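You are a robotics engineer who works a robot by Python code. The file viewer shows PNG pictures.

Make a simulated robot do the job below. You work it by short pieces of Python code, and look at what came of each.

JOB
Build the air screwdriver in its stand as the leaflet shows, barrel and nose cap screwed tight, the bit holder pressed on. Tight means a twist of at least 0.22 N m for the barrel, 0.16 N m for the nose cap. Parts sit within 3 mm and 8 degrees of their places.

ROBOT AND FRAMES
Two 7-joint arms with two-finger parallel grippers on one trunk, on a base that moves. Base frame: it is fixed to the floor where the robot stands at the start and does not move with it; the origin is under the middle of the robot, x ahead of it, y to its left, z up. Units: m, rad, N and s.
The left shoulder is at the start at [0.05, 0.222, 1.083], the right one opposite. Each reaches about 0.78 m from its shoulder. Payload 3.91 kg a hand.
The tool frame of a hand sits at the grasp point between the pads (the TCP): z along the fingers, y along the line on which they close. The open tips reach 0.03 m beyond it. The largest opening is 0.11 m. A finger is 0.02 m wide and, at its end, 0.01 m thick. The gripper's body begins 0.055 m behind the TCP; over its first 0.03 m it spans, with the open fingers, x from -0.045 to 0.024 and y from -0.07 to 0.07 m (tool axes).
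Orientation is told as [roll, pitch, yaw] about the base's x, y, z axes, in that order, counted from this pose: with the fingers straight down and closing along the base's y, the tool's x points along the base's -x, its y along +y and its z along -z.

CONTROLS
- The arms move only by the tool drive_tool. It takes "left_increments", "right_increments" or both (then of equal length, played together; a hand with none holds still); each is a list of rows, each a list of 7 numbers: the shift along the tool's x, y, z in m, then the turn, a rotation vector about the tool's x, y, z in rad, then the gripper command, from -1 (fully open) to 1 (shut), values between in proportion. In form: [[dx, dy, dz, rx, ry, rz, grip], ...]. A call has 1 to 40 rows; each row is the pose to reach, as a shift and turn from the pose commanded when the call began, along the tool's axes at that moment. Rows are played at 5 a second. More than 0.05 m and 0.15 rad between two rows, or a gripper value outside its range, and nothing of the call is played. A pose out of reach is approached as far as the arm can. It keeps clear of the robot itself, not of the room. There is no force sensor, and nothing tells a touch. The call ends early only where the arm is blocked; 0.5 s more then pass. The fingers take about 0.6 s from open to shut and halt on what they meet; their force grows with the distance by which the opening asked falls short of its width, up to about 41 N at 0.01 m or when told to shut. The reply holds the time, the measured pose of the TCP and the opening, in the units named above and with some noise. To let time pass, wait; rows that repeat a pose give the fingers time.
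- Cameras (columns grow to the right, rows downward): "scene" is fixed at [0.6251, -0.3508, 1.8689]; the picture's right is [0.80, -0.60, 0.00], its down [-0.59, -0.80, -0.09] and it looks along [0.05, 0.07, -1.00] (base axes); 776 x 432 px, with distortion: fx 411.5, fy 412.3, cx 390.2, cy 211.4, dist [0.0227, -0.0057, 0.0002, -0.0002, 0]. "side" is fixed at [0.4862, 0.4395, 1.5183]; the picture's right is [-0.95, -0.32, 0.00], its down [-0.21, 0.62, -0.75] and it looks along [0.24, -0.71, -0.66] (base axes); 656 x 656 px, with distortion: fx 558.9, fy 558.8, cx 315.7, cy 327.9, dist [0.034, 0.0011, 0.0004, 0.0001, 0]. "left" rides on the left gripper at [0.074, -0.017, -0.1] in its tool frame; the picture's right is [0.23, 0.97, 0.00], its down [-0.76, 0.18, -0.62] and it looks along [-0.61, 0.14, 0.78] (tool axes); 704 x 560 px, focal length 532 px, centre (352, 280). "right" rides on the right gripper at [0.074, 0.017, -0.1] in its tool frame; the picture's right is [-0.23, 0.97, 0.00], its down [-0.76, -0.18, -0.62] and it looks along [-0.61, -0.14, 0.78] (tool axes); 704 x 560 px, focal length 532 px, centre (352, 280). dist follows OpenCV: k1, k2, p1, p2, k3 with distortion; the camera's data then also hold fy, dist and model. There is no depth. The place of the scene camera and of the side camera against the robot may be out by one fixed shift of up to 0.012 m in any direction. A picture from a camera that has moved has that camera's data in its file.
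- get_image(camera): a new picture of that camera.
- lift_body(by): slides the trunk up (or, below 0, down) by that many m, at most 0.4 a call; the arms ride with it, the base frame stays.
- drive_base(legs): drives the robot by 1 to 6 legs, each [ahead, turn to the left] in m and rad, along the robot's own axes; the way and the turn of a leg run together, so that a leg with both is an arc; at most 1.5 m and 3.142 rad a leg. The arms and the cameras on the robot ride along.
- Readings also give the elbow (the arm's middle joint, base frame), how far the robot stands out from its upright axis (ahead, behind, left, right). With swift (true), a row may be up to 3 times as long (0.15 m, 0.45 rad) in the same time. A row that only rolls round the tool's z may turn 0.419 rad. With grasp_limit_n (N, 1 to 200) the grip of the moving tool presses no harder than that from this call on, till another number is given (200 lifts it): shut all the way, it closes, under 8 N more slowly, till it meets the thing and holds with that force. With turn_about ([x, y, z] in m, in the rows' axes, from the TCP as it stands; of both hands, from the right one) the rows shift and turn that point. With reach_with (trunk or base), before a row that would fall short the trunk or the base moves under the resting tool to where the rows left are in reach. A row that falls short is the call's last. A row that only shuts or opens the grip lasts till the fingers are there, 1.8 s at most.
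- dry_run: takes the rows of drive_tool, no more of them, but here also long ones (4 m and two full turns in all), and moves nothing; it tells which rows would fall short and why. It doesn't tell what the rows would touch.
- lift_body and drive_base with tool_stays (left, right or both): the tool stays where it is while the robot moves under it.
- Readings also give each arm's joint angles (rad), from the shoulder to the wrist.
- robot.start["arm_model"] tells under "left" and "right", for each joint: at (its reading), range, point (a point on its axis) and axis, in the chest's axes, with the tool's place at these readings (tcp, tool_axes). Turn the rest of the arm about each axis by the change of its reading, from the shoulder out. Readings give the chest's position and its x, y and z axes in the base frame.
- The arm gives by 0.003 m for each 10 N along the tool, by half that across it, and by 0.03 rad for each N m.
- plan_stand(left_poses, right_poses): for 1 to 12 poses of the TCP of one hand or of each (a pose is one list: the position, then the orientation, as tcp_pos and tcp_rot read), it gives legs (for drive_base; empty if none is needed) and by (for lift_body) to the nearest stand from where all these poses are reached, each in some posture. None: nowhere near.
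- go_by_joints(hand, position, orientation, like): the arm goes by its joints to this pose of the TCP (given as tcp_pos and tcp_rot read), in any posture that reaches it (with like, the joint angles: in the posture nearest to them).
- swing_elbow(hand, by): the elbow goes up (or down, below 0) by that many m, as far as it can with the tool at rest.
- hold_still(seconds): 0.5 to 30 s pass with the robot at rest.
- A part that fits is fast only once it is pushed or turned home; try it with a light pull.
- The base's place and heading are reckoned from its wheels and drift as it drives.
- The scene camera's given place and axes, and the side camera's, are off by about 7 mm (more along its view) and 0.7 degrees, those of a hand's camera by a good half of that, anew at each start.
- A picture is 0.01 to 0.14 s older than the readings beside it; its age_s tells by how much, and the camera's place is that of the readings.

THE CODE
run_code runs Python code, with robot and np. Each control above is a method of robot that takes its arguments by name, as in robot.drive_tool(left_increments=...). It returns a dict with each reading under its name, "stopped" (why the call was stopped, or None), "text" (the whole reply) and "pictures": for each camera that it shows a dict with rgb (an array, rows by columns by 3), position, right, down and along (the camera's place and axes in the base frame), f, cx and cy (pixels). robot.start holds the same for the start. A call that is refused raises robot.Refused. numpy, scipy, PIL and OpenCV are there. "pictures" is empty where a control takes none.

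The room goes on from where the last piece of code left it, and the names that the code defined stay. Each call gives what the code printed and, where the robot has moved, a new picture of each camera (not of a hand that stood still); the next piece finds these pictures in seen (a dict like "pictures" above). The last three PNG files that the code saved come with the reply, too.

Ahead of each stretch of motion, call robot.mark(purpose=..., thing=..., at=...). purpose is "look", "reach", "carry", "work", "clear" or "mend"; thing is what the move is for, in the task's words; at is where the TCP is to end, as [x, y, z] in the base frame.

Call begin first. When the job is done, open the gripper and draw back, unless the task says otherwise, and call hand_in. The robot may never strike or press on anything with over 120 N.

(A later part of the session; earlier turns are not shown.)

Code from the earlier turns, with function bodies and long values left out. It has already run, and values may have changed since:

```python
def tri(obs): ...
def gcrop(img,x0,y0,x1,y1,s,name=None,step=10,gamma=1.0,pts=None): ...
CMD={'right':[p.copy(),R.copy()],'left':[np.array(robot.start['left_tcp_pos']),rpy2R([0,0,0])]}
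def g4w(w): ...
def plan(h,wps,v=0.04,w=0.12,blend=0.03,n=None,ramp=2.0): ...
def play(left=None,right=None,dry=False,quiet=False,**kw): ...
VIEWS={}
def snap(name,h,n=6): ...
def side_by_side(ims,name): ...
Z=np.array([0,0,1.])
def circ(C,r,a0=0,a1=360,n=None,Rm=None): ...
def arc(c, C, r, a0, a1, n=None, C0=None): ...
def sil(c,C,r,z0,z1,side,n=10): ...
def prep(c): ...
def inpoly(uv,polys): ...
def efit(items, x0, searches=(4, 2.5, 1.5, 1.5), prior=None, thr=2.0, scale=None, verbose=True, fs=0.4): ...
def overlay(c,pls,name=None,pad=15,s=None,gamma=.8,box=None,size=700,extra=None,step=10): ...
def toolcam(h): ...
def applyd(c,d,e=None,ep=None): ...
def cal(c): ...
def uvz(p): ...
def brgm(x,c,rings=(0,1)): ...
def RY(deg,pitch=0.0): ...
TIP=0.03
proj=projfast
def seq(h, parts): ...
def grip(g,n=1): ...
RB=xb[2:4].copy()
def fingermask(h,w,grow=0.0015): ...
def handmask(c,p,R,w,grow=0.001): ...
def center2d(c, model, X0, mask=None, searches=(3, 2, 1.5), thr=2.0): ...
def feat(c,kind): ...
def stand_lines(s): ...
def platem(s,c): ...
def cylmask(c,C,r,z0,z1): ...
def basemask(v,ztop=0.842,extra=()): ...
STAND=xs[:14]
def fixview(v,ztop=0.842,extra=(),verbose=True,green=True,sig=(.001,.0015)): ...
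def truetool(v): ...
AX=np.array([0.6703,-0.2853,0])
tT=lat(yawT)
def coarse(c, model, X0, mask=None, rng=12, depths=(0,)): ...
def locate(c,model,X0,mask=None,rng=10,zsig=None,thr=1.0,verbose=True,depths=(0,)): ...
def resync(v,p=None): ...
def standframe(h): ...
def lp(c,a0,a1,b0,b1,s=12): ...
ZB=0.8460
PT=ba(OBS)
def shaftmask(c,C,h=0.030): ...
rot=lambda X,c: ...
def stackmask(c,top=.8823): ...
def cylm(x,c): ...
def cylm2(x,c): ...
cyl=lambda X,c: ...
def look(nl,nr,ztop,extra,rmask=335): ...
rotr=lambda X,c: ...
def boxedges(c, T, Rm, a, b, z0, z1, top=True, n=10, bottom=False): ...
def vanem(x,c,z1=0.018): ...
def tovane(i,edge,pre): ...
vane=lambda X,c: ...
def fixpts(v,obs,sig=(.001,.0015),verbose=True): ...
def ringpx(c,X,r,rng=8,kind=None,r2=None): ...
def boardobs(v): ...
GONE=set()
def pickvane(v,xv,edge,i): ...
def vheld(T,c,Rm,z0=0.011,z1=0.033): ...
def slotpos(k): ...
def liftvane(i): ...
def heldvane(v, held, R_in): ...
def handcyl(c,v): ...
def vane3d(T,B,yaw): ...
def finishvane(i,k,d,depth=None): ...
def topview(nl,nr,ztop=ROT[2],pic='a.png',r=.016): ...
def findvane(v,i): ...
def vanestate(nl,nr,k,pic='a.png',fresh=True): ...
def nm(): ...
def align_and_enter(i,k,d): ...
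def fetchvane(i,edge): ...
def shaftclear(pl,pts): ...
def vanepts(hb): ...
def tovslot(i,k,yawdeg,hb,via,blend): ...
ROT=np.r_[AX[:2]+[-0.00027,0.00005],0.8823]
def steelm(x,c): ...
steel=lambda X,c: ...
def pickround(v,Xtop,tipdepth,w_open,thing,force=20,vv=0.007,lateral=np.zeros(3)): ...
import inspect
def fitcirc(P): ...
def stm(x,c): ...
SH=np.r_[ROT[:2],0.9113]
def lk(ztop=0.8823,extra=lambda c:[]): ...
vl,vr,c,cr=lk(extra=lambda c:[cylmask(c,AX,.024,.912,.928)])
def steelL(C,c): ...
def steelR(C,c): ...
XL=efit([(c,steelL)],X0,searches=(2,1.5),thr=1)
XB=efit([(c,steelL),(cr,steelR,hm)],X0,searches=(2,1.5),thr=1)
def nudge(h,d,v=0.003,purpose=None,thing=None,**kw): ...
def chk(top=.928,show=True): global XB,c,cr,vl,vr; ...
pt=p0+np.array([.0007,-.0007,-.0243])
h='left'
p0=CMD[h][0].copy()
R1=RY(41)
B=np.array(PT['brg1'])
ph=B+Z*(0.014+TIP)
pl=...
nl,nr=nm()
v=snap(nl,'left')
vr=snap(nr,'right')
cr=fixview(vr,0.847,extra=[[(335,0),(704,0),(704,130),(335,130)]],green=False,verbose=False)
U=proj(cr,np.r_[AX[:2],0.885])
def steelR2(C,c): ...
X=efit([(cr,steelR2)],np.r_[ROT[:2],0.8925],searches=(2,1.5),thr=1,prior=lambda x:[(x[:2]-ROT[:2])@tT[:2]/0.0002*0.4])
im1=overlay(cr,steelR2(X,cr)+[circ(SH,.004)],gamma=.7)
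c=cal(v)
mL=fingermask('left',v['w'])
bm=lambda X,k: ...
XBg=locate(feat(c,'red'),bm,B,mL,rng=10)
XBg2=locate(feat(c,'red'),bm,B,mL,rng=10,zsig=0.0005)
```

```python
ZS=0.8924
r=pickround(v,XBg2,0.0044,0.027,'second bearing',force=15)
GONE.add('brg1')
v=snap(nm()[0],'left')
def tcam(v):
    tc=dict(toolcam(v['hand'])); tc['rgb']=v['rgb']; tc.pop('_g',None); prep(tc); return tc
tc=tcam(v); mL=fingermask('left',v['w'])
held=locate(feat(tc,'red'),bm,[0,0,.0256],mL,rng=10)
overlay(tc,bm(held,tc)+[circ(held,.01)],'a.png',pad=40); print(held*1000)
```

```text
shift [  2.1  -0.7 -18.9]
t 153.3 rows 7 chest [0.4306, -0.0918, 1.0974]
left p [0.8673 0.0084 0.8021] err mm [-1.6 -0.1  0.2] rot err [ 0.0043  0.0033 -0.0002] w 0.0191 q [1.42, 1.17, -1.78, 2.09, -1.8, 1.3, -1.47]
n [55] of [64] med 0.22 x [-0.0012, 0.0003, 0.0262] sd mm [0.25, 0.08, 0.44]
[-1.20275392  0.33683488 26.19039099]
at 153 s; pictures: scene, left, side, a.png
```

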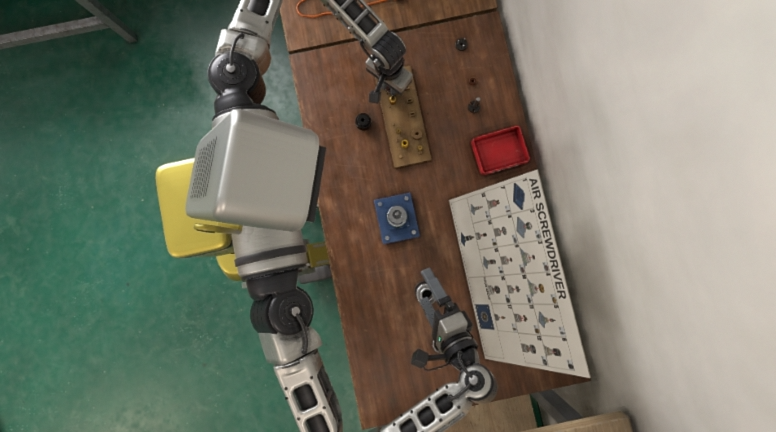

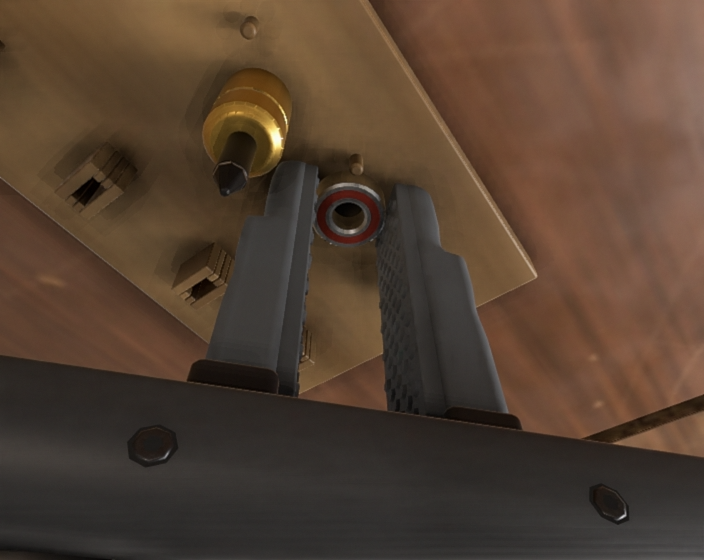

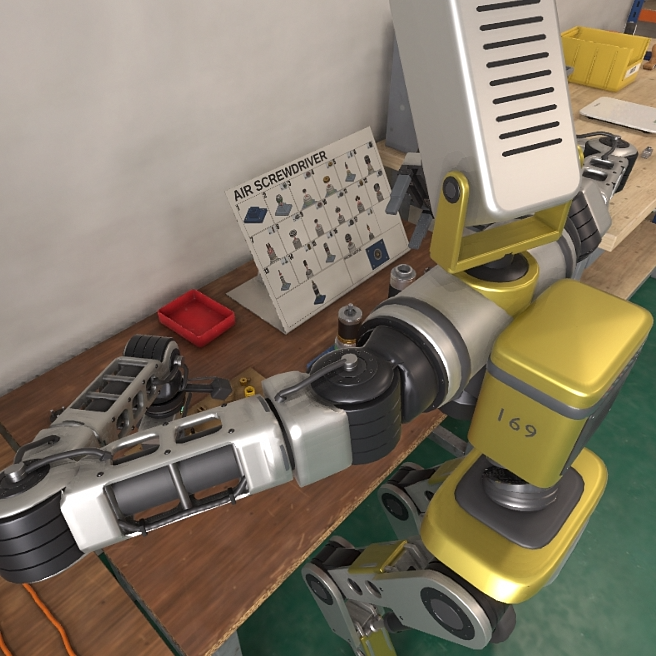

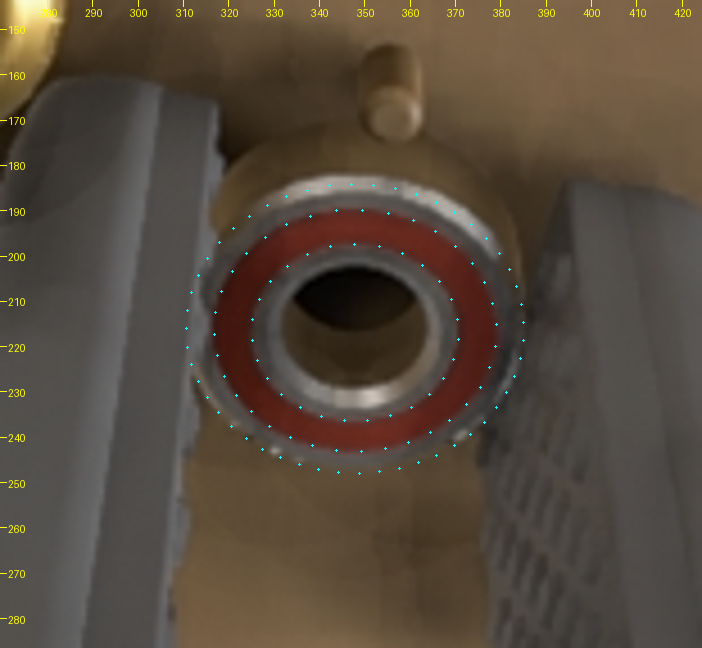

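```python
held=np.array([-.001,.0003,.0259]); BT=0.008
standframe('left'); h='left'; p0,R0=CMD[h]; R1=R0
pt=SH+Z*(0.0045+BT)-R1@held
pl=plan(h,[(p0+Z*0.07,),(pt+Z*0.03+(p0-pt)*np.array([.2,.2,0]),R1),(pt+Z*0.012,R1),(pt,R1)],v=[0.025,0.045,0.03,0.008],blend=0.02)
print(len(pl),pt)
robot.mark(purpose='carry',thing='second bearing',at=pt.tolist())
r=play(left=pl)
def brgR(C,c): return [arc(c,C,RB[0],-180,180,n=30),sil(c,C,.01,C[2]-.007,C[2]-.001,1,6),sil(c,C,.01,C[2]-.007,C[2]-.001,-1,6)]
def chkb(top):
    global vl,vr,c,cr,XB,XL
    vl,vr,c,cr=lk(ZS,extra=lambda c:[cylmask(c,AX,.012,top-.012,top+.003)])
    pt_,Rt_=truetool(vl); X0=pt_+Rt_@held; hm=handmask(cr,pt_,Rt_,vl['w']); mL=fingermask('left',vl['w'])
    XL=efit([(feat(c,'red'),bm,mL)],X0,searches=(3,2,1.5),thr=1,verbose=False)
    XB=efit([(feat(c,'red'),bm,mL),(feat(cr,'red'),bm,hm)],XL,searches=(2,1.5),thr=1)
    print('pred',((X0-SH)*1000).round(2),'L',((XL-SH)*1000).round(2),'both',((XB-SH)*1000).round(2),'z',XB[2].round(4))
    side_by_side([overlay(c,bm(XB,c)+[circ(SH,.004),circ(np.r_[ROT[:2],ZS],.0112),arc(c,np.r_[ROT[:2],ZS],.0201,-70,70)],gamma=.7),overlay(cr,brgR(XB,cr)+[circ(SH,.004),circ(np.r_[ROT[:2],ZS],.0112)],gamma=.7)],'a.png')
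chkb(.924)
```

```text
16 [ 0.66915138 -0.28581394  0.9497    ]
t 157.0 rows 16 chest [0.4302, -0.0916, 1.0965]
left p [ 0.6666 -0.2867  0.9488] err mm [-2.6 -0.9 -0.9] rot err [ 0.0043  0.0033 -0.0002] w 0.0191 q [1.75, 0.02, -1.58, 1.82, -1.4, 1.52, -0.63]
fix left [ 1.8 -0.4 -0.3 -0.3 -0.1 -0. ] n [35, 36] true-cmd [ 0.09 -0.95 -0.68] [ 3.4  3.8 -0.1]
n [55, 8] of [64, 64] med 0.25 x [0.6702, -0.286, 0.9228] sd mm [0.12, 0.08, 0.22]
pred [-0.   -0.86 11.82] L [ 0.39 -0.61 11.12] both [ 0.22 -0.72 11.46] z 0.9228
at 157 s; pictures: scene, left, side, a.png
```

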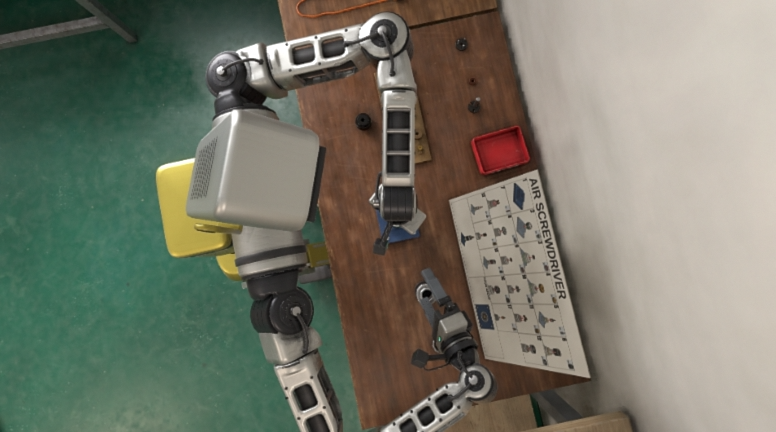

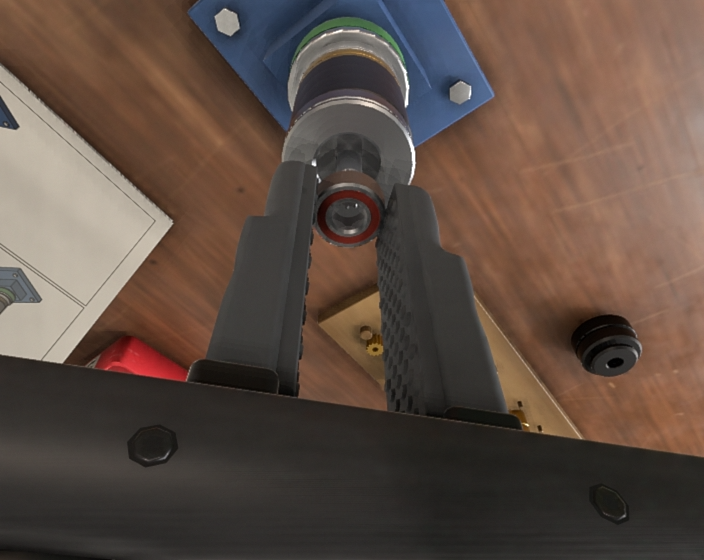

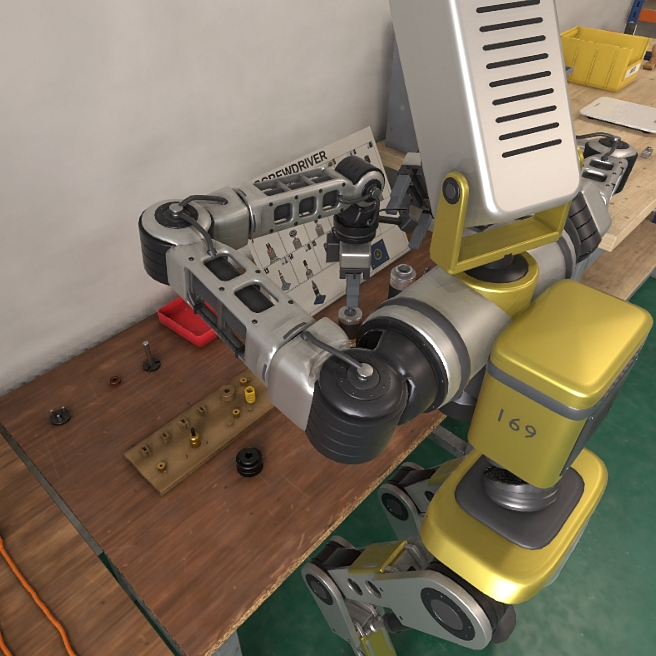

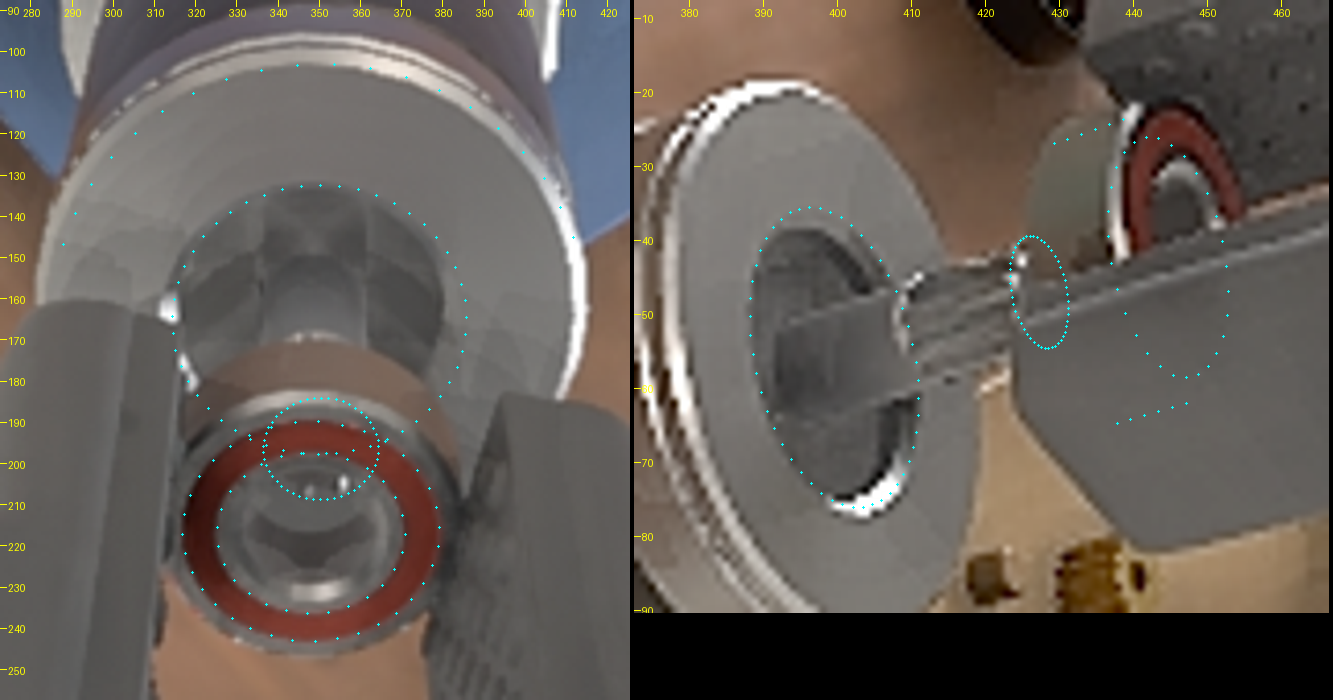

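```python
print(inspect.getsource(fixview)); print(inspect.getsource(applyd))
PS=np.r_[ROT[:2]+[.0001,-.0001],ZS]
XR=coarse(feat(cr,'red'),bm,XB,handmask(cr,*truetool(vl),vl['w'],grow=-.001),rng=6)
uR,XR=center2d(feat(cr,'red'),bm,XR,[[(400,45),(470,33),(470,100),(400,100)]],searches=(2,1.5),thr=1)
uL,_=center2d(feat(c,'red'),bm,XL,fingermask('left',vl['w']),searches=(2,1.5),thr=1)
print(uR,uL); 
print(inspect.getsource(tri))
side_by_side([overlay(c,[circ(PS,.0112),arc(c,PS,.0201,-100,100),arc(c,PS-Z*.001,.021,-100,100),arc(c,np.r_[AX[:2],ZB],.021,-90,90)]+[sil(c,ROT,.004,ZS,.9,s) for s in(1,-1)],gamma=.7,size=800),overlay(cr,bm(XR,cr),gamma=.7)],'a.png')
overlay(c,platem(STAND,c)+stand_lines(STAND)[1],'b.png',size=1200)
```

```text
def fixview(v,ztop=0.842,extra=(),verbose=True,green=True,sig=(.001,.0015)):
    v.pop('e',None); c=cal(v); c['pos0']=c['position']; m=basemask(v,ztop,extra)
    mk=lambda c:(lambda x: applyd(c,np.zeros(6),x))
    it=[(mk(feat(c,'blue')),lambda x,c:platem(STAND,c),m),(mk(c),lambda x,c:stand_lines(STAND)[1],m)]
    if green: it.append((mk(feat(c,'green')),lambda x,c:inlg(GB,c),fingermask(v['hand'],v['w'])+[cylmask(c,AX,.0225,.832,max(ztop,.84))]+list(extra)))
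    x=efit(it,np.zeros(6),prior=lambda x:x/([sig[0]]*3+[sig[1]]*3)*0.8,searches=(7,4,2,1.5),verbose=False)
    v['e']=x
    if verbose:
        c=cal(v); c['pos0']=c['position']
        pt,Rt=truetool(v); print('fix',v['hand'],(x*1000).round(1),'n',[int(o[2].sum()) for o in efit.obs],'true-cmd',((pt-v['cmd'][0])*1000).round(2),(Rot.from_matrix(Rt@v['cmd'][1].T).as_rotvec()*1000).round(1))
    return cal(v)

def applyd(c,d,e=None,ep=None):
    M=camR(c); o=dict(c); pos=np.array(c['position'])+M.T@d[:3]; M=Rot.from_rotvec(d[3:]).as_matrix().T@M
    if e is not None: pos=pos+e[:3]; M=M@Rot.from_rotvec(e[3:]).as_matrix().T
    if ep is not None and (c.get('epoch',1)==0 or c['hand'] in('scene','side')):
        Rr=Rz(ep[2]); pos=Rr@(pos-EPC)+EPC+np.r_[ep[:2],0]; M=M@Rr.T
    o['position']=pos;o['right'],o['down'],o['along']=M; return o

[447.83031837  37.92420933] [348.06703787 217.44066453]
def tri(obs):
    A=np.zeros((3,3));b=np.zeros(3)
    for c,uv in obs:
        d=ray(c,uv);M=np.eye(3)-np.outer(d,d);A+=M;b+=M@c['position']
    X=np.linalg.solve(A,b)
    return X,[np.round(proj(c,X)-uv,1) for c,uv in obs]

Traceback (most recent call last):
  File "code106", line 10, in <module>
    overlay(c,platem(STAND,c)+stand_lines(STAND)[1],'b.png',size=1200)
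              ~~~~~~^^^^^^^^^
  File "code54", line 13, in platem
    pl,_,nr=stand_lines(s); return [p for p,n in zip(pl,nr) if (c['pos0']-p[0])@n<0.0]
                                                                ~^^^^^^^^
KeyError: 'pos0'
at 157 s; pictures: a.png
```

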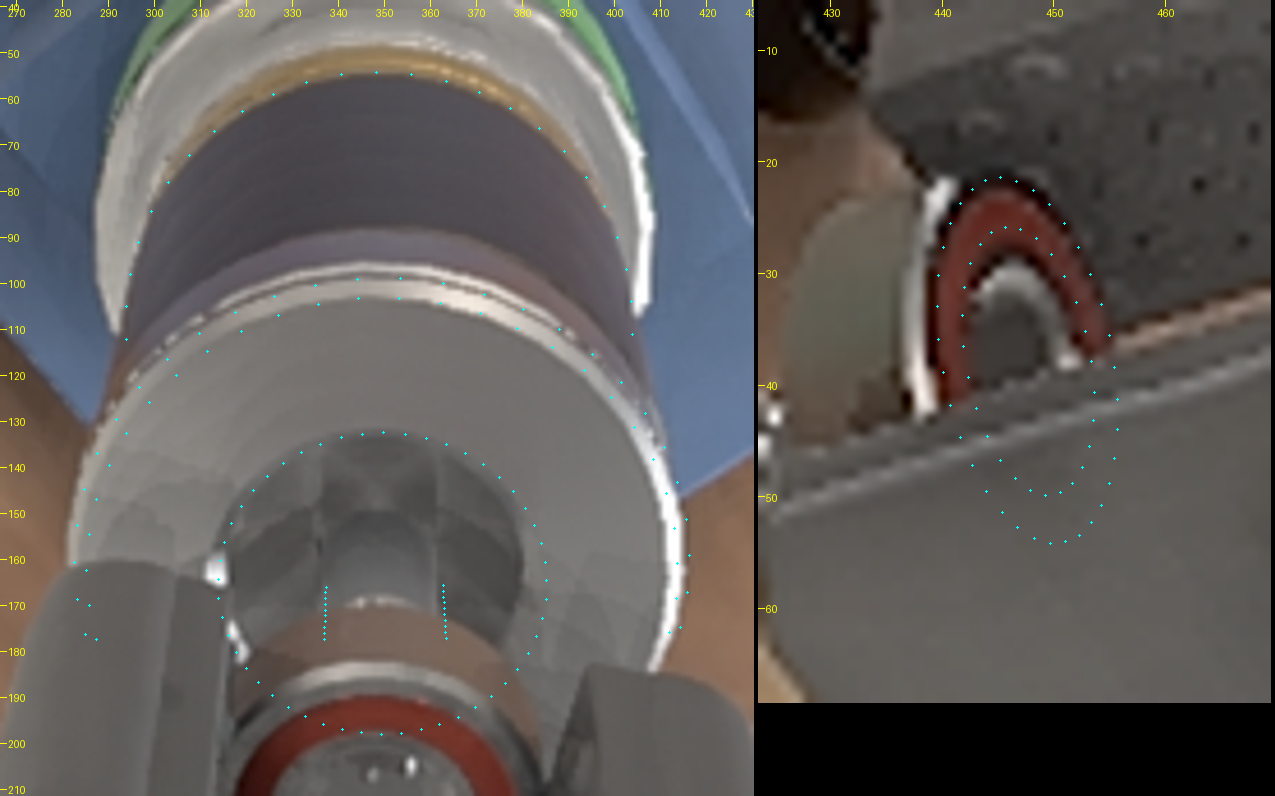

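```python
def stackL(c0):
    # landmarks high on the stack, for a camera near c0
    return [arc(c0,PS,.0201,-100,100),arc(c0,PS,.0112,-100,100),arc(c0,np.r_[AX[:2],ZB],.021,-75,75),arc(c0,np.r_[AX[:2],ROT[2]+.0003],.021,-60,60)]+[sil(c0,AX,.021,ZB+.004,ROT[2]-.002,s,12) for s in(1,-1)]
def joint(vl,cr,modL,modR,X0,maskR,occ,fL=None,fR=None,lm=None,zs=None,searches=(3,2,1.5),maskL=None,X0R=None):
    e0=vl['e'].copy(); vl.pop('e'); c0=cal(vl); c0['pos0']=c0['position']; vl['e']=e0; c1=cal(vl)
    m=basemask(vl,0.847,[cylmask(c1,AX,.024,ZB,ZS)]+occ); fm=fingermask('left',vl['w'])
    mk=lambda k:(lambda x: applyd(k,np.zeros(6),x[:6]))
    L=(lm or stackL)(c1)
    it=[(mk(feat(c0,'blue')),lambda x,c:platem(STAND,c),m),(mk(c0),lambda x,c:stand_lines(STAND)[1],m),(mk(c0),lambda x,c:L,fm+occ),
        (mk(feat(c0,fL) if fL else c0),lambda x,c:modL(x[6:],c),fm if maskL is None else maskL)]
    if modR: it.append((feat(cr,fR) if fR else cr,lambda x,c:modR(x[6:],c),maskR))
    x=efit(it,np.r_[e0,X0],prior=lambda x:x[:6]/([.001]*3+[.0015]*3)*0.8,searches=searches,thr=1.2)
    vl['e']=x[:6]; c=cal(vl); c['pos0']=c['position']; pt,Rt=truetool(vl)
    print('X-SH',((x[6:9]-SH)*1000).round(2),'in tool',(Rt.T@(x[6:9]-pt)*1000).round(2),'true-cmd',((pt-vl['cmd'][0])*1000).round(2))
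    return c,x[6:],L
maskR=[[(400,47),(470,32),(470,100),(400,100)]]
P=[(445,22.3),(439,35),(454.5,35)],[(445.8,27.3),(442,37),(452,35)]
uR=np.array([447.6,39.2]); X0,res=tri([(c,uL),(cr,uR)]); print((X0-SH)*1000,res)
c,XB,L=joint(vl,cr,bm,bm,X0,maskR,[cylmask(c,X0,.011,X0[2]-.009,X0[2])],fL='red',fR='red',searches=(2,1.5,1.2))
side_by_side([overlay(c,L+bm(XB,c)+[circ(SH,.004)],gamma=.7,size=800),overlay(cr,bm(XB,cr)+brgR(XB,cr),gamma=.7)],'a.png')
```

```text
[-1.4487103  -1.57114765 14.32531758] [array([ 0.2, -0.3]), array([0.1, 0.1])]
n [35, 36, 100, 55, 25] of [72, 72, 118, 64, 64] med 0.33 x [0.0015, 0.0005, 0.0003, -0.0037, -0.0008, -0.0009, 0.6692, -0.2861, 0.9247] sd mm [0.1, 0.11, 0.14, 0.44, 0.38, 0.68, 0.07, 0.08, 0.11]
X-SH [-0.78 -0.81 13.44] in tool [-0.38  0.1  24.75] true-cmd [-0.17 -0.45 -0.2 ]
at 157 s; pictures: a.png
```

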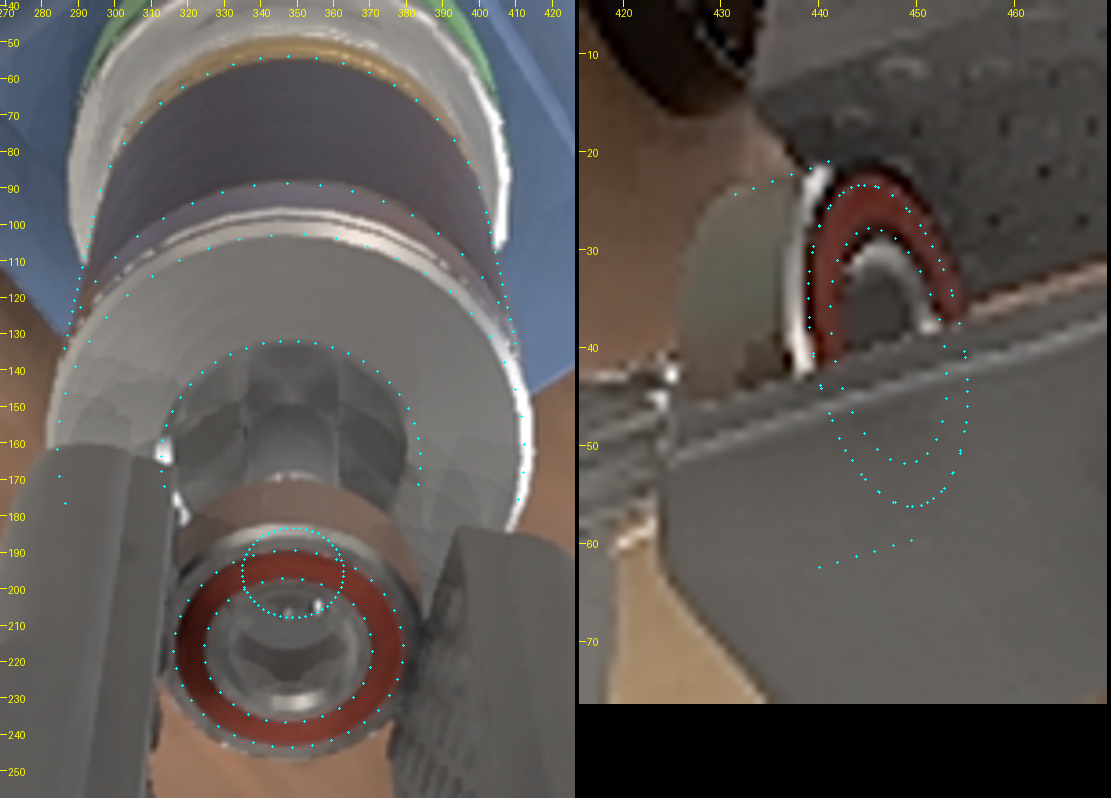

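```python
held=np.array([-.0002,.0001,.0245])
r=nudge('left',[.00095,.00085,-.0038],v=0.002,purpose='carry',thing='second bearing')
def chkb(top):
    global vl,vr,c,cr,XB,XL
    vl,vr,c,cr=lk(ZS,extra=lambda c:[cylmask(c,AX,.012,top-.012,top+.003)])
    pt_,Rt_=truetool(vl); X0=pt_+Rt_@held; occ=[cylmask(c,X0,.011,X0[2]-.009,X0[2]),shaftmask(c,ROT)]
    c,XL,L=joint(vl,cr,bm,None,X0,None,occ,fL='red')
    pt_,Rt_=truetool(vl); X0=pt_+Rt_@held; print('by held',((X0-SH)*1000).round(2))
    u=proj(cr,X0); maskR=[np.array([(400,47),(470,32),(470,100),(400,100)])+u-[447.3,39.6]]
    c,XB,L=joint(vl,cr,bm,bm,X0,maskR,occ,fL='red',fR='red',searches=(2,1.5,1.2))
    side_by_side([overlay(c,L+bm(XB,c)+[circ(SH,.004)],gamma=.7,size=800),overlay(cr,bm(XB,cr)+brgR(XB,cr)+[circ(SH,.004)],gamma=.7)],'a.png')
chkb(.921)
```

```text
t 158.0 rows 4 chest [0.4302, -0.0916, 1.0965]
left p [ 0.6696 -0.2849  0.9453] err mm [-0.5  0.1 -0.6] rot err [ 0.0043  0.0033 -0.0002] w 0.0191 q [1.74, 0.02, -1.59, 1.83, -1.4, 1.52, -0.63]
fix left [ 0.7 -0.7 -0.5 -0.5 -0.   0.1] n [35, 36] true-cmd [ 0.41 -0.34 -0.57] [2.2 3.3 0.2]
n [34, 36, 99, 55] of [96, 72, 118, 64] med 0.28 x [0.0004, 0.0002, -0.0003, -0.0038, -0.0009, -0.0006, 0.6713, -0.2841, 0.9193] sd mm [0.09, 0.1, 0.14, 0.41, 0.38, 0.62, 0.21, 0.13, 0.41]
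X-SH [1.31 1.13 7.97] in tool [-1.26  0.35 26.26] true-cmd [ 0.19  0.19 -0.37]
by held [0.36 0.6  9.73]
n [35, 36, 94, 55, 22] of [96, 72, 118, 64, 64] med 0.32 x [0.0003, 0.0002, -0.0, -0.0038, -0.001, -0.0008, 0.6704, -0.2847, 0.9211] sd mm [0.09, 0.1, 0.14, 0.42, 0.38, 0.67, 0.08, 0.07, 0.12]
X-SH [0.41 0.59 9.82] in tool [-0.32  0.1  24.65] true-cmd [ 0.11  0.15 -0.13]
at 158 s; pictures: scene, left, side, a.png
```

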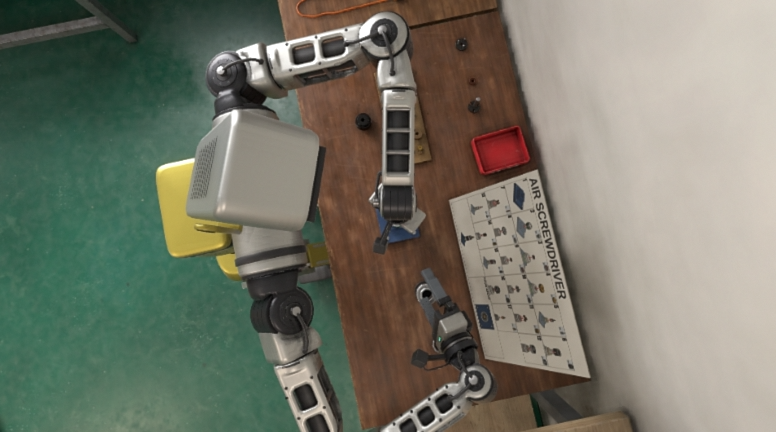

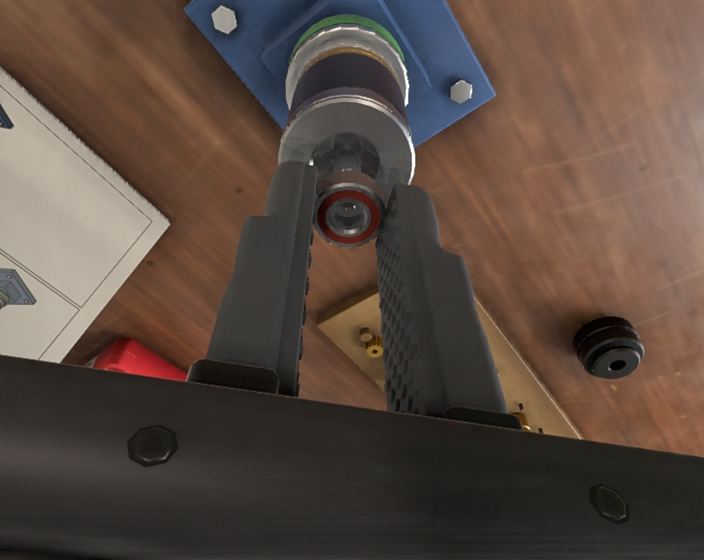

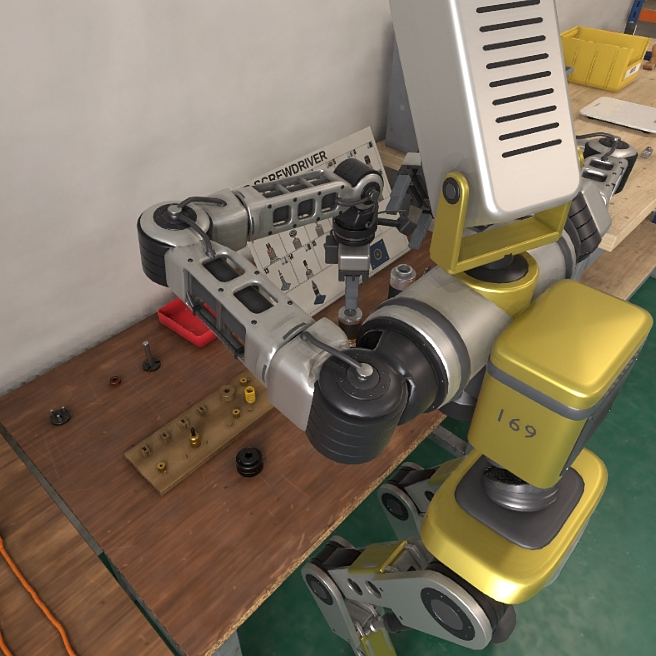

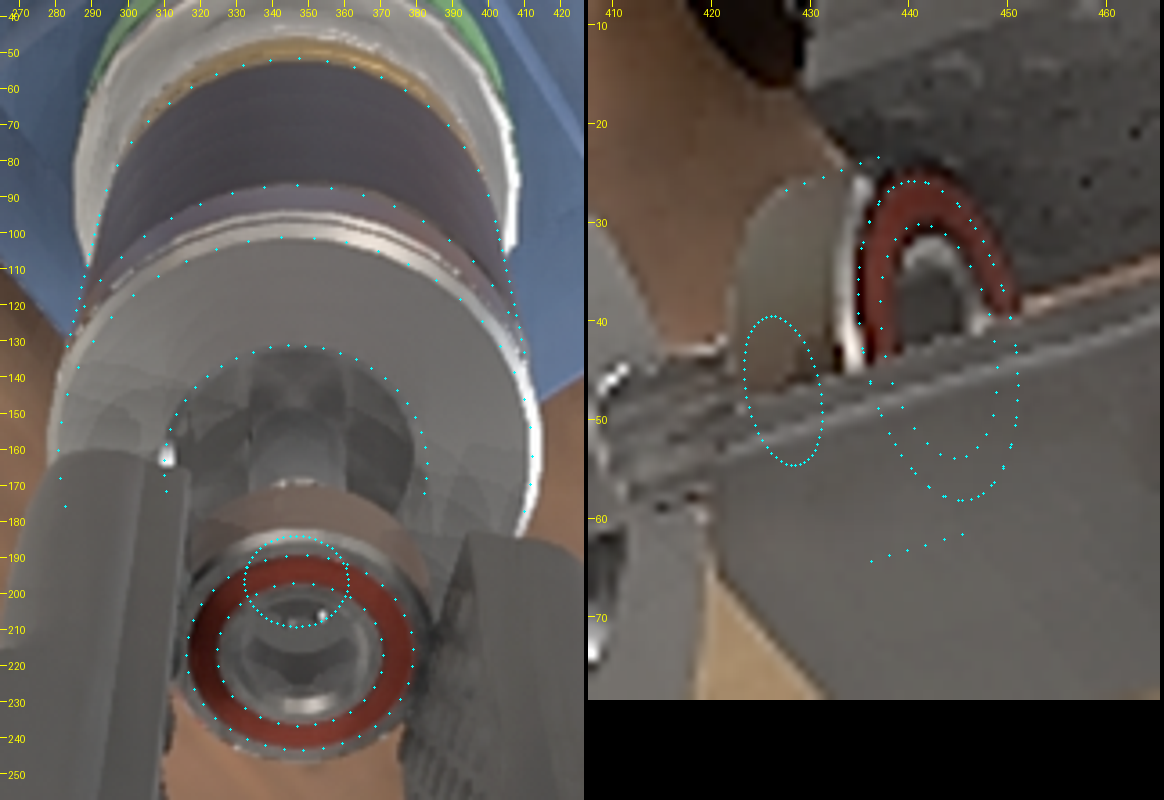

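```python
h='left'; p0=CMD[h][0].copy(); d=np.array([-.00025,-.0005,0]); pt=p0+d-Z*.0075
robot.mark(purpose='carry',thing='second bearing',at=pt.tolist())
r=play(left=plan(h,[(p0+d-Z*.001,),(pt,)],v=[.001,.002],blend=.0003,ramp=1))
chkb(.914)
```

```text
t 159.5 rows 6 chest [0.4303, -0.0916, 1.0964]
left p [ 0.669  -0.2848  0.9377] err mm [-0.9  0.7 -0.7] rot err [ 0.0043  0.0033 -0.0002] w 0.0191 q [1.73, 0.02, -1.6, 1.83, -1.42, 1.51, -0.63]
fix left [ 0.7 -0.2 -0.  -0.4 -0.1  0.6] n [35, 36] true-cmd [ 0.32 -0.1  -0.93] [3.  3.1 0.3]
n [34, 36, 96, 55] of [72, 72, 118, 64] med 0.28 x [0.0005, 0.0003, 0.0002, -0.0023, -0.0005, 0.0001, 0.6711, -0.2846, 0.9114] sd mm [0.09, 0.11, 0.14, 0.47, 0.36, 0.52, 0.21, 0.14, 0.41]
X-SH [1.08 0.67 0.06] in tool [-1.27  0.35 26.26] true-cmd [ 0.21  0.16 -0.77]
by held [0.13 0.13 1.83]
n [34, 36, 89, 55, 25] of [72, 72, 118, 64, 64] med 0.31 x [0.0005, 0.0004, 0.0005, -0.0028, -0.0002, -0.0002, 0.6702, -0.2851, 0.9133] sd mm [0.09, 0.11, 0.14, 0.48, 0.36, 0.54, 0.08, 0.08, 0.12]
X-SH [0.18 0.17 2.04] in tool [-0.31  0.09 24.62] true-cmd [ 0.16  0.2  -0.43]
at 160 s; pictures: scene, left, side, a.png
```

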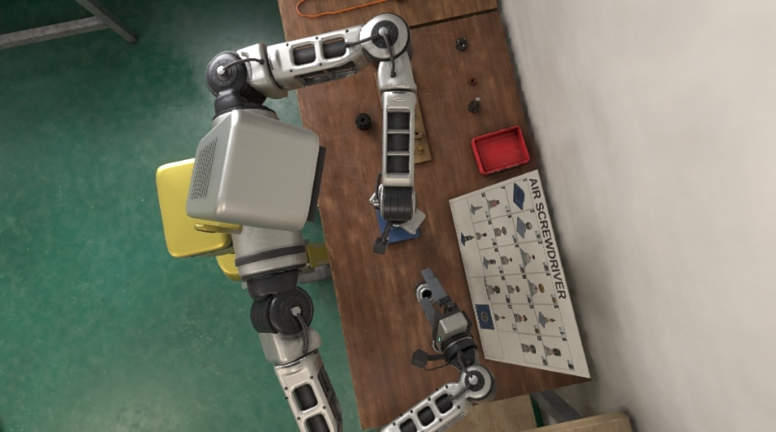

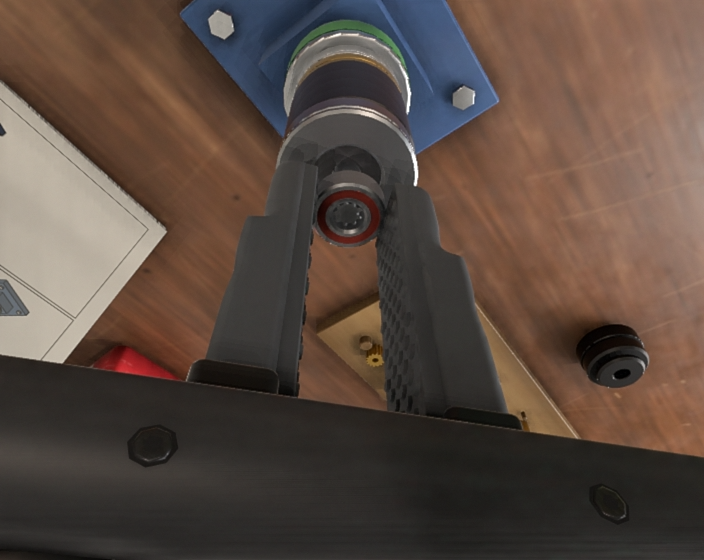

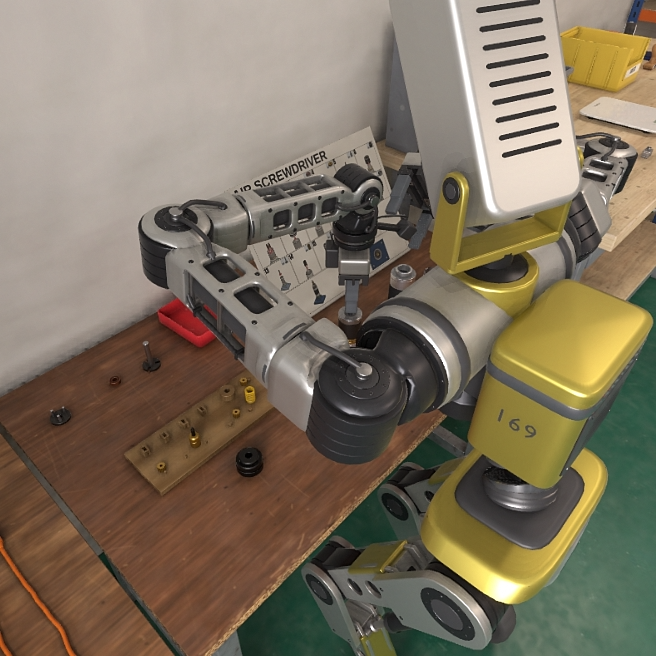

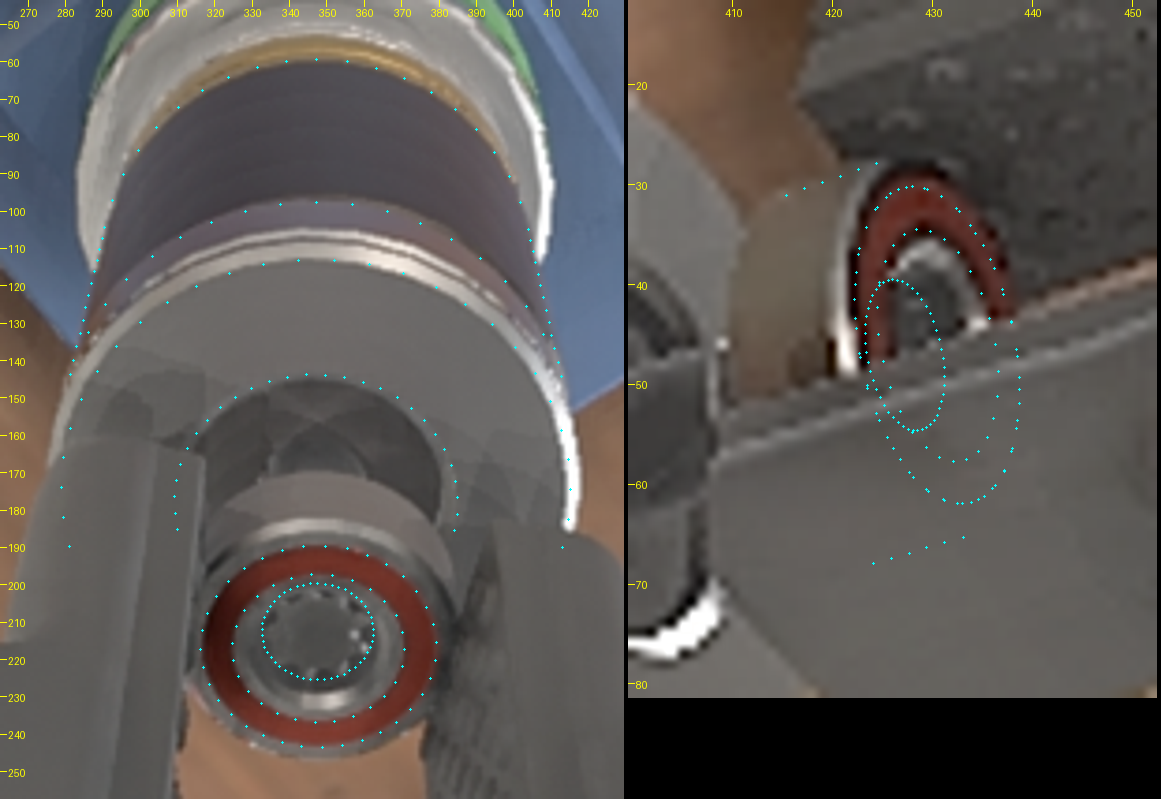

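```python
h='left'; p0=CMD[h][0].copy(); pt=p0+np.array([0,-.0001,-.0156])
robot.mark(purpose='carry',thing='second bearing',at=pt.tolist())
r=play(left=plan(h,[(pt+Z*.005,),(pt,)],v=[.005,.002],blend=.0003,ramp=1.5))
chkb(.898)
```

```text
t 161.1 rows 7 chest [0.4302, -0.0916, 1.0965]
left p [ 0.6678 -0.2852  0.9222] err mm [-2.1  0.4 -0.6] rot err [ 0.0043  0.0033 -0.0002] w 0.0191 q [1.71, 0.02, -1.63, 1.83, -1.45, 1.48, -0.62]
fix left [ 0.5 -1.   0.5 -0.3 -0.1 -0.1] n [36, 36] true-cmd [-0.53 -0.01 -0.05] [1.6 2.3 0.5]
n [35, 36, 66, 46] of [72, 72, 118, 64] med 0.28 x [0.0009, -0.0007, 0.001, -0.0019, 0.0022, -0.0005, 0.6706, -0.2847, 0.8967] sd mm [0.09, 0.11, 0.12, 0.45, 0.36, 0.56, 0.24, 0.15, 0.48]
X-SH [  0.6    0.53 -14.57] in tool [-1.3   0.33 26.28] true-cmd [-0.26  0.17  0.21]
by held [-3.900e-01  1.000e-02 -1.279e+01]
n [35, 36, 64, 45, 25] of [72, 72, 118, 64, 64] med 0.29 x [0.0009, -0.0006, 0.0011, -0.002, 0.0019, -0.0006, 0.6695, -0.2853, 0.8989] sd mm [0.09, 0.11, 0.12, 0.45, 0.36, 0.58, 0.09, 0.08, 0.15]
X-SH [ -0.52  -0.05 -12.44] in tool [-0.11  0.06 24.22] true-cmd [-0.32  0.18  0.28]
at 161 s; pictures: scene, left, side, a.png
```

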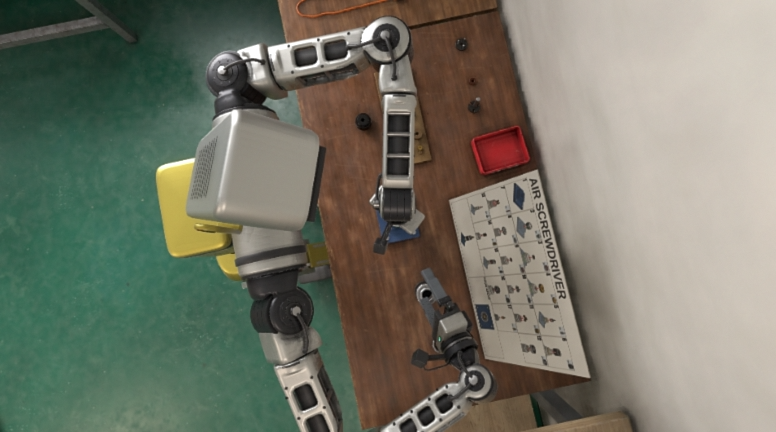

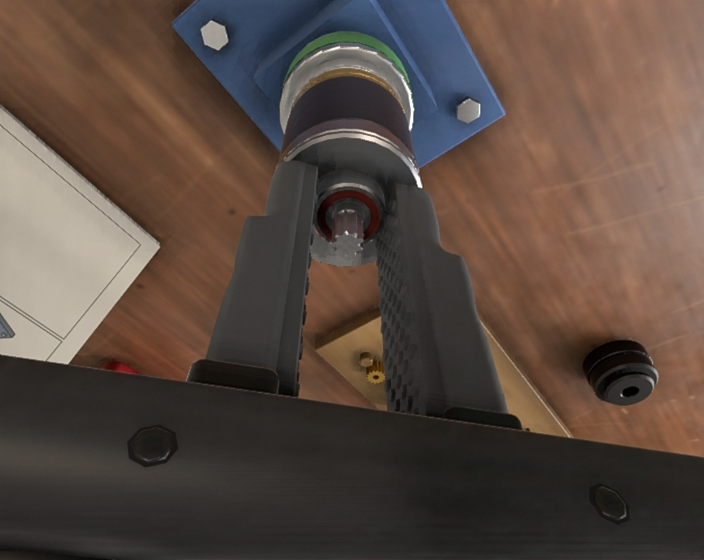

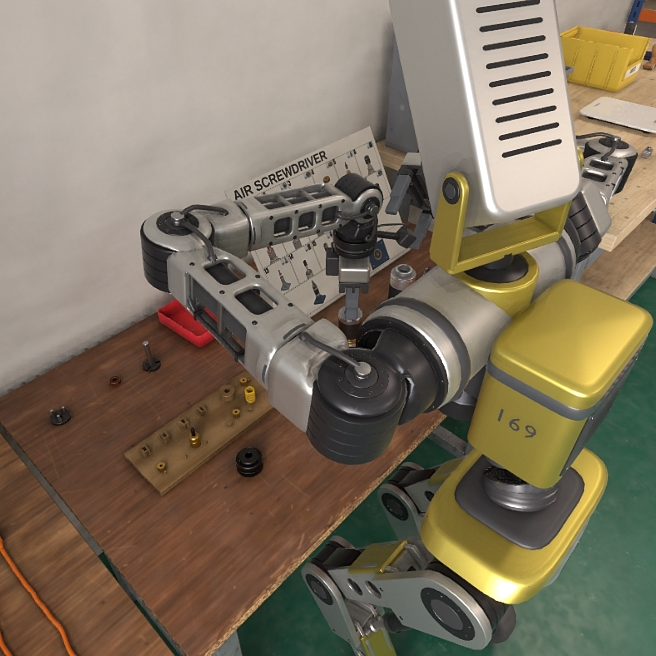

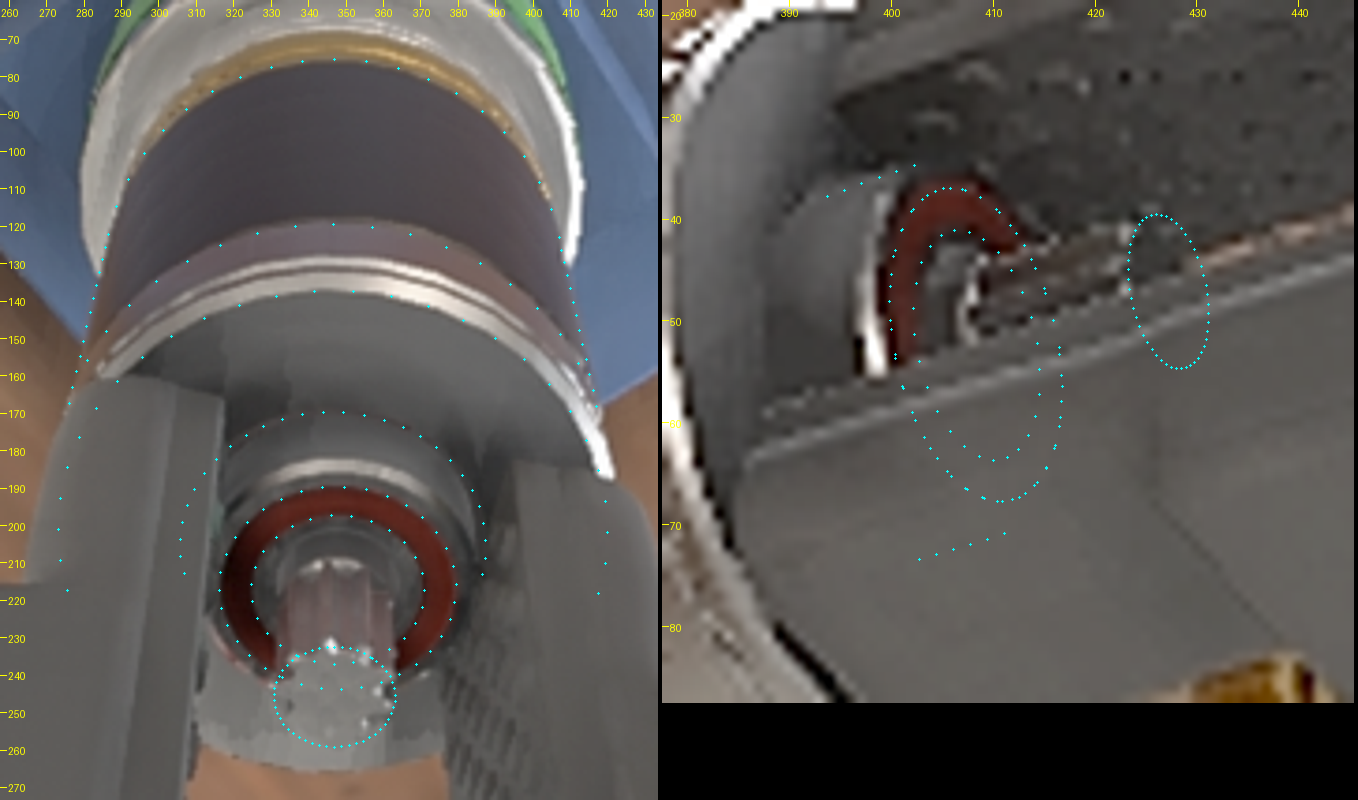

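```python
def bestviews(X,r,n=4,name='a.png',size=420,gamma=.55,dz=0.0,hands=('left','right'),skip=()):
    L=[]
    for k,w in VIEWS.items():
        if 'rgb' not in w or w['hand'] not in hands or k in skip: continue
        cc=cal(w); d=(X-cc['position'])@cc['along']
        if d<0.05: continue
        u=proj(cc,X); rp=r*532/d
        if not(rp<u[0]<704-rp and rp*.8<u[1]<560): continue
        if inpoly(np.array([u,u+[0,rp*.6]]),fingermask(w['hand'],w.get('w',.11))).any(): continue
        L.append((d,k,cc,u,rp))
    L.sort(key=lambda x:x[0]); print([(k,round(d,3),w.round(0).tolist()) for d,k,_,w,_ in L[:10]])
    side_by_side([gcrop(cc['rgb'],u[0]-rp,u[1]-rp,u[0]+rp,u[1]+rp,size/2/rp,gamma=gamma) for d,k,cc,u,rp in L[:n]],name); return L
print({k:uvz(p).tolist() for k,p in PT.items()})
LC=bestviews(np.array(PT['carrier']),.028)
LS=bestviews(np.array(PT['spindletop'])-Z*.03,.045,name='b.png')
```

```text
{'b_c1': [0.7507, 0.4289, 0.7701], 'b_c2': [0.8521, 0.4286, 0.7701], 'b_c3': [0.8519, 0.1594, 0.7701], 'b_c4': [0.7501, 0.1608, 0.7701], 'barrel': [0.7578, -0.176, 0.8682], 'bittip': [0.7842, 0.3388, 0.8137], 'blk_a': [0.7009, 0.0516, 0.8024], 'blk_c': [0.7544, -0.0026, 0.8024], 'blk_d': [0.7008, -0.0021, 0.8023], 'bolt_a': [0.6913, 0.0708, 0.778], 'bolt_b': [0.7636, 0.0703, 0.778], 'bolt_c': [0.7636, -0.0216, 0.7781], 'bolt_d': [0.6912, -0.0213, 0.778], 'brassplate': [1.0772, 0.3258, 0.7692], 'brg1': [0.7828, 0.3737, 0.7768], 'brg2': [0.7804, 0.2998, 0.7768], 'bush': [1.0102, 0.3501, 0.7681], 'carrier': [1.0043, 0.4599, 0.7662], 'cyl': [0.8404, 0.1023, 0.7954], 'gear1': [0.7834, 0.4041, 0.7798], 'gear2': [0.7817, 0.2534, 0.7798], 'gear3': [0.8281, 0.1961, 0.7798], 'hb6': [0.7293, 0.0249, 0.8519], 'inl_top': [0.728, 0.0248, 0.836], 'inlet': [0.6681, -0.1257, 0.8217],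 'inlet2': [0.7202, -0.0783, 0.8217], 'leaf_bl': [0.8751, 0.0438, 0.7647], 'leaf_br': [0.8747, -0.3778, 0.7647], 'leaf_tl': [1.0276, 0.0414, 1.0244], 'leaf_tr': [1.0276, -0.3799, 1.0244], 'nose': [0.6936, 0.3011, 0.7874], 'peg': [0.7727, 0.1848, 0.7749], 'peg1': [0.7729, 0.2302, 0.7738], 'peg2': [0.773, 0.2751, 0.7745], 'peg3': [0.7734, 0.325, 0.7746], 'ring': [0.7698, -0.317, 0.7784], 'rotbody': [0.8278, 0.2338, 0.8192], 'rotortop': [0.8277, 0.2337, 0.8481], 'sc_a': [0.6783, 0.0841, 0.7739], 'sc_c': [0.777, -0.035, 0.7739], 'sc_d': [0.6777, -0.034, 0.7739], 'sock': [0.7272, 0.0248, 0.8024], 'spindletop': [0.9995, 0.2805, 0.8188], 'spring': [0.7903, 0.213, 0.797], 'steelplate': [0.924, 0.4018, 0.7669], 'vane1': [0.8286, 0.2907, 0.8045], 'vane2': [0.8284, 0.3285, 0.8049], 'vane3': [0.8284, 0.3662, 0.8049], 'vane4': [0.8284, 0.4042, 0.8047], 'rothole': [0.8272, 0.2348, 0.783]}
[('R13', np.float64(0.78), [538.0, 201.0]), ('R11', np.float64(0.78), [538.0, 201.0]), ('R15', np.float64(0.78), [538.0, 201.0]), ('R19', np.float64(0.78), [538.0, 201.0]), ('R18', np.float64(0.78), [538.0, 201.0]), ('R20', np.float64(0.78), [538.0, 201.0]), ('R12', np.float64(0.78), [538.0, 201.0]), ('R23', np.float64(0.78), [538.0, 201.0]), ('R70', np.float64(0.78), [538.0, 201.0]), ('R54', np.float64(0.78), [538.0, 201.0])]
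[('R19', np.float64(0.648), [504.0, 257.0]), ('R18', np.float64(0.648), [504.0, 257.0]), ('R20', np.float64(0.648), [504.0, 257.0]), ('R13', np.float64(0.648), [504.0, 257.0]), ('R70', np.float64(0.648), [504.0, 257.0]), ('R25', np.float64(0.648), [504.0, 257.0]), ('R21', np.float64(0.648), [504.0, 257.0]), ('R23', np.float64(0.648), [504.0, 257.0]), ('R54', np.float64(0.648), [504.0, 257.0]), ('R64', np.float64(0.648), [504.0, 257.0])]
at 161 s; pictures: a.png, b.png
```

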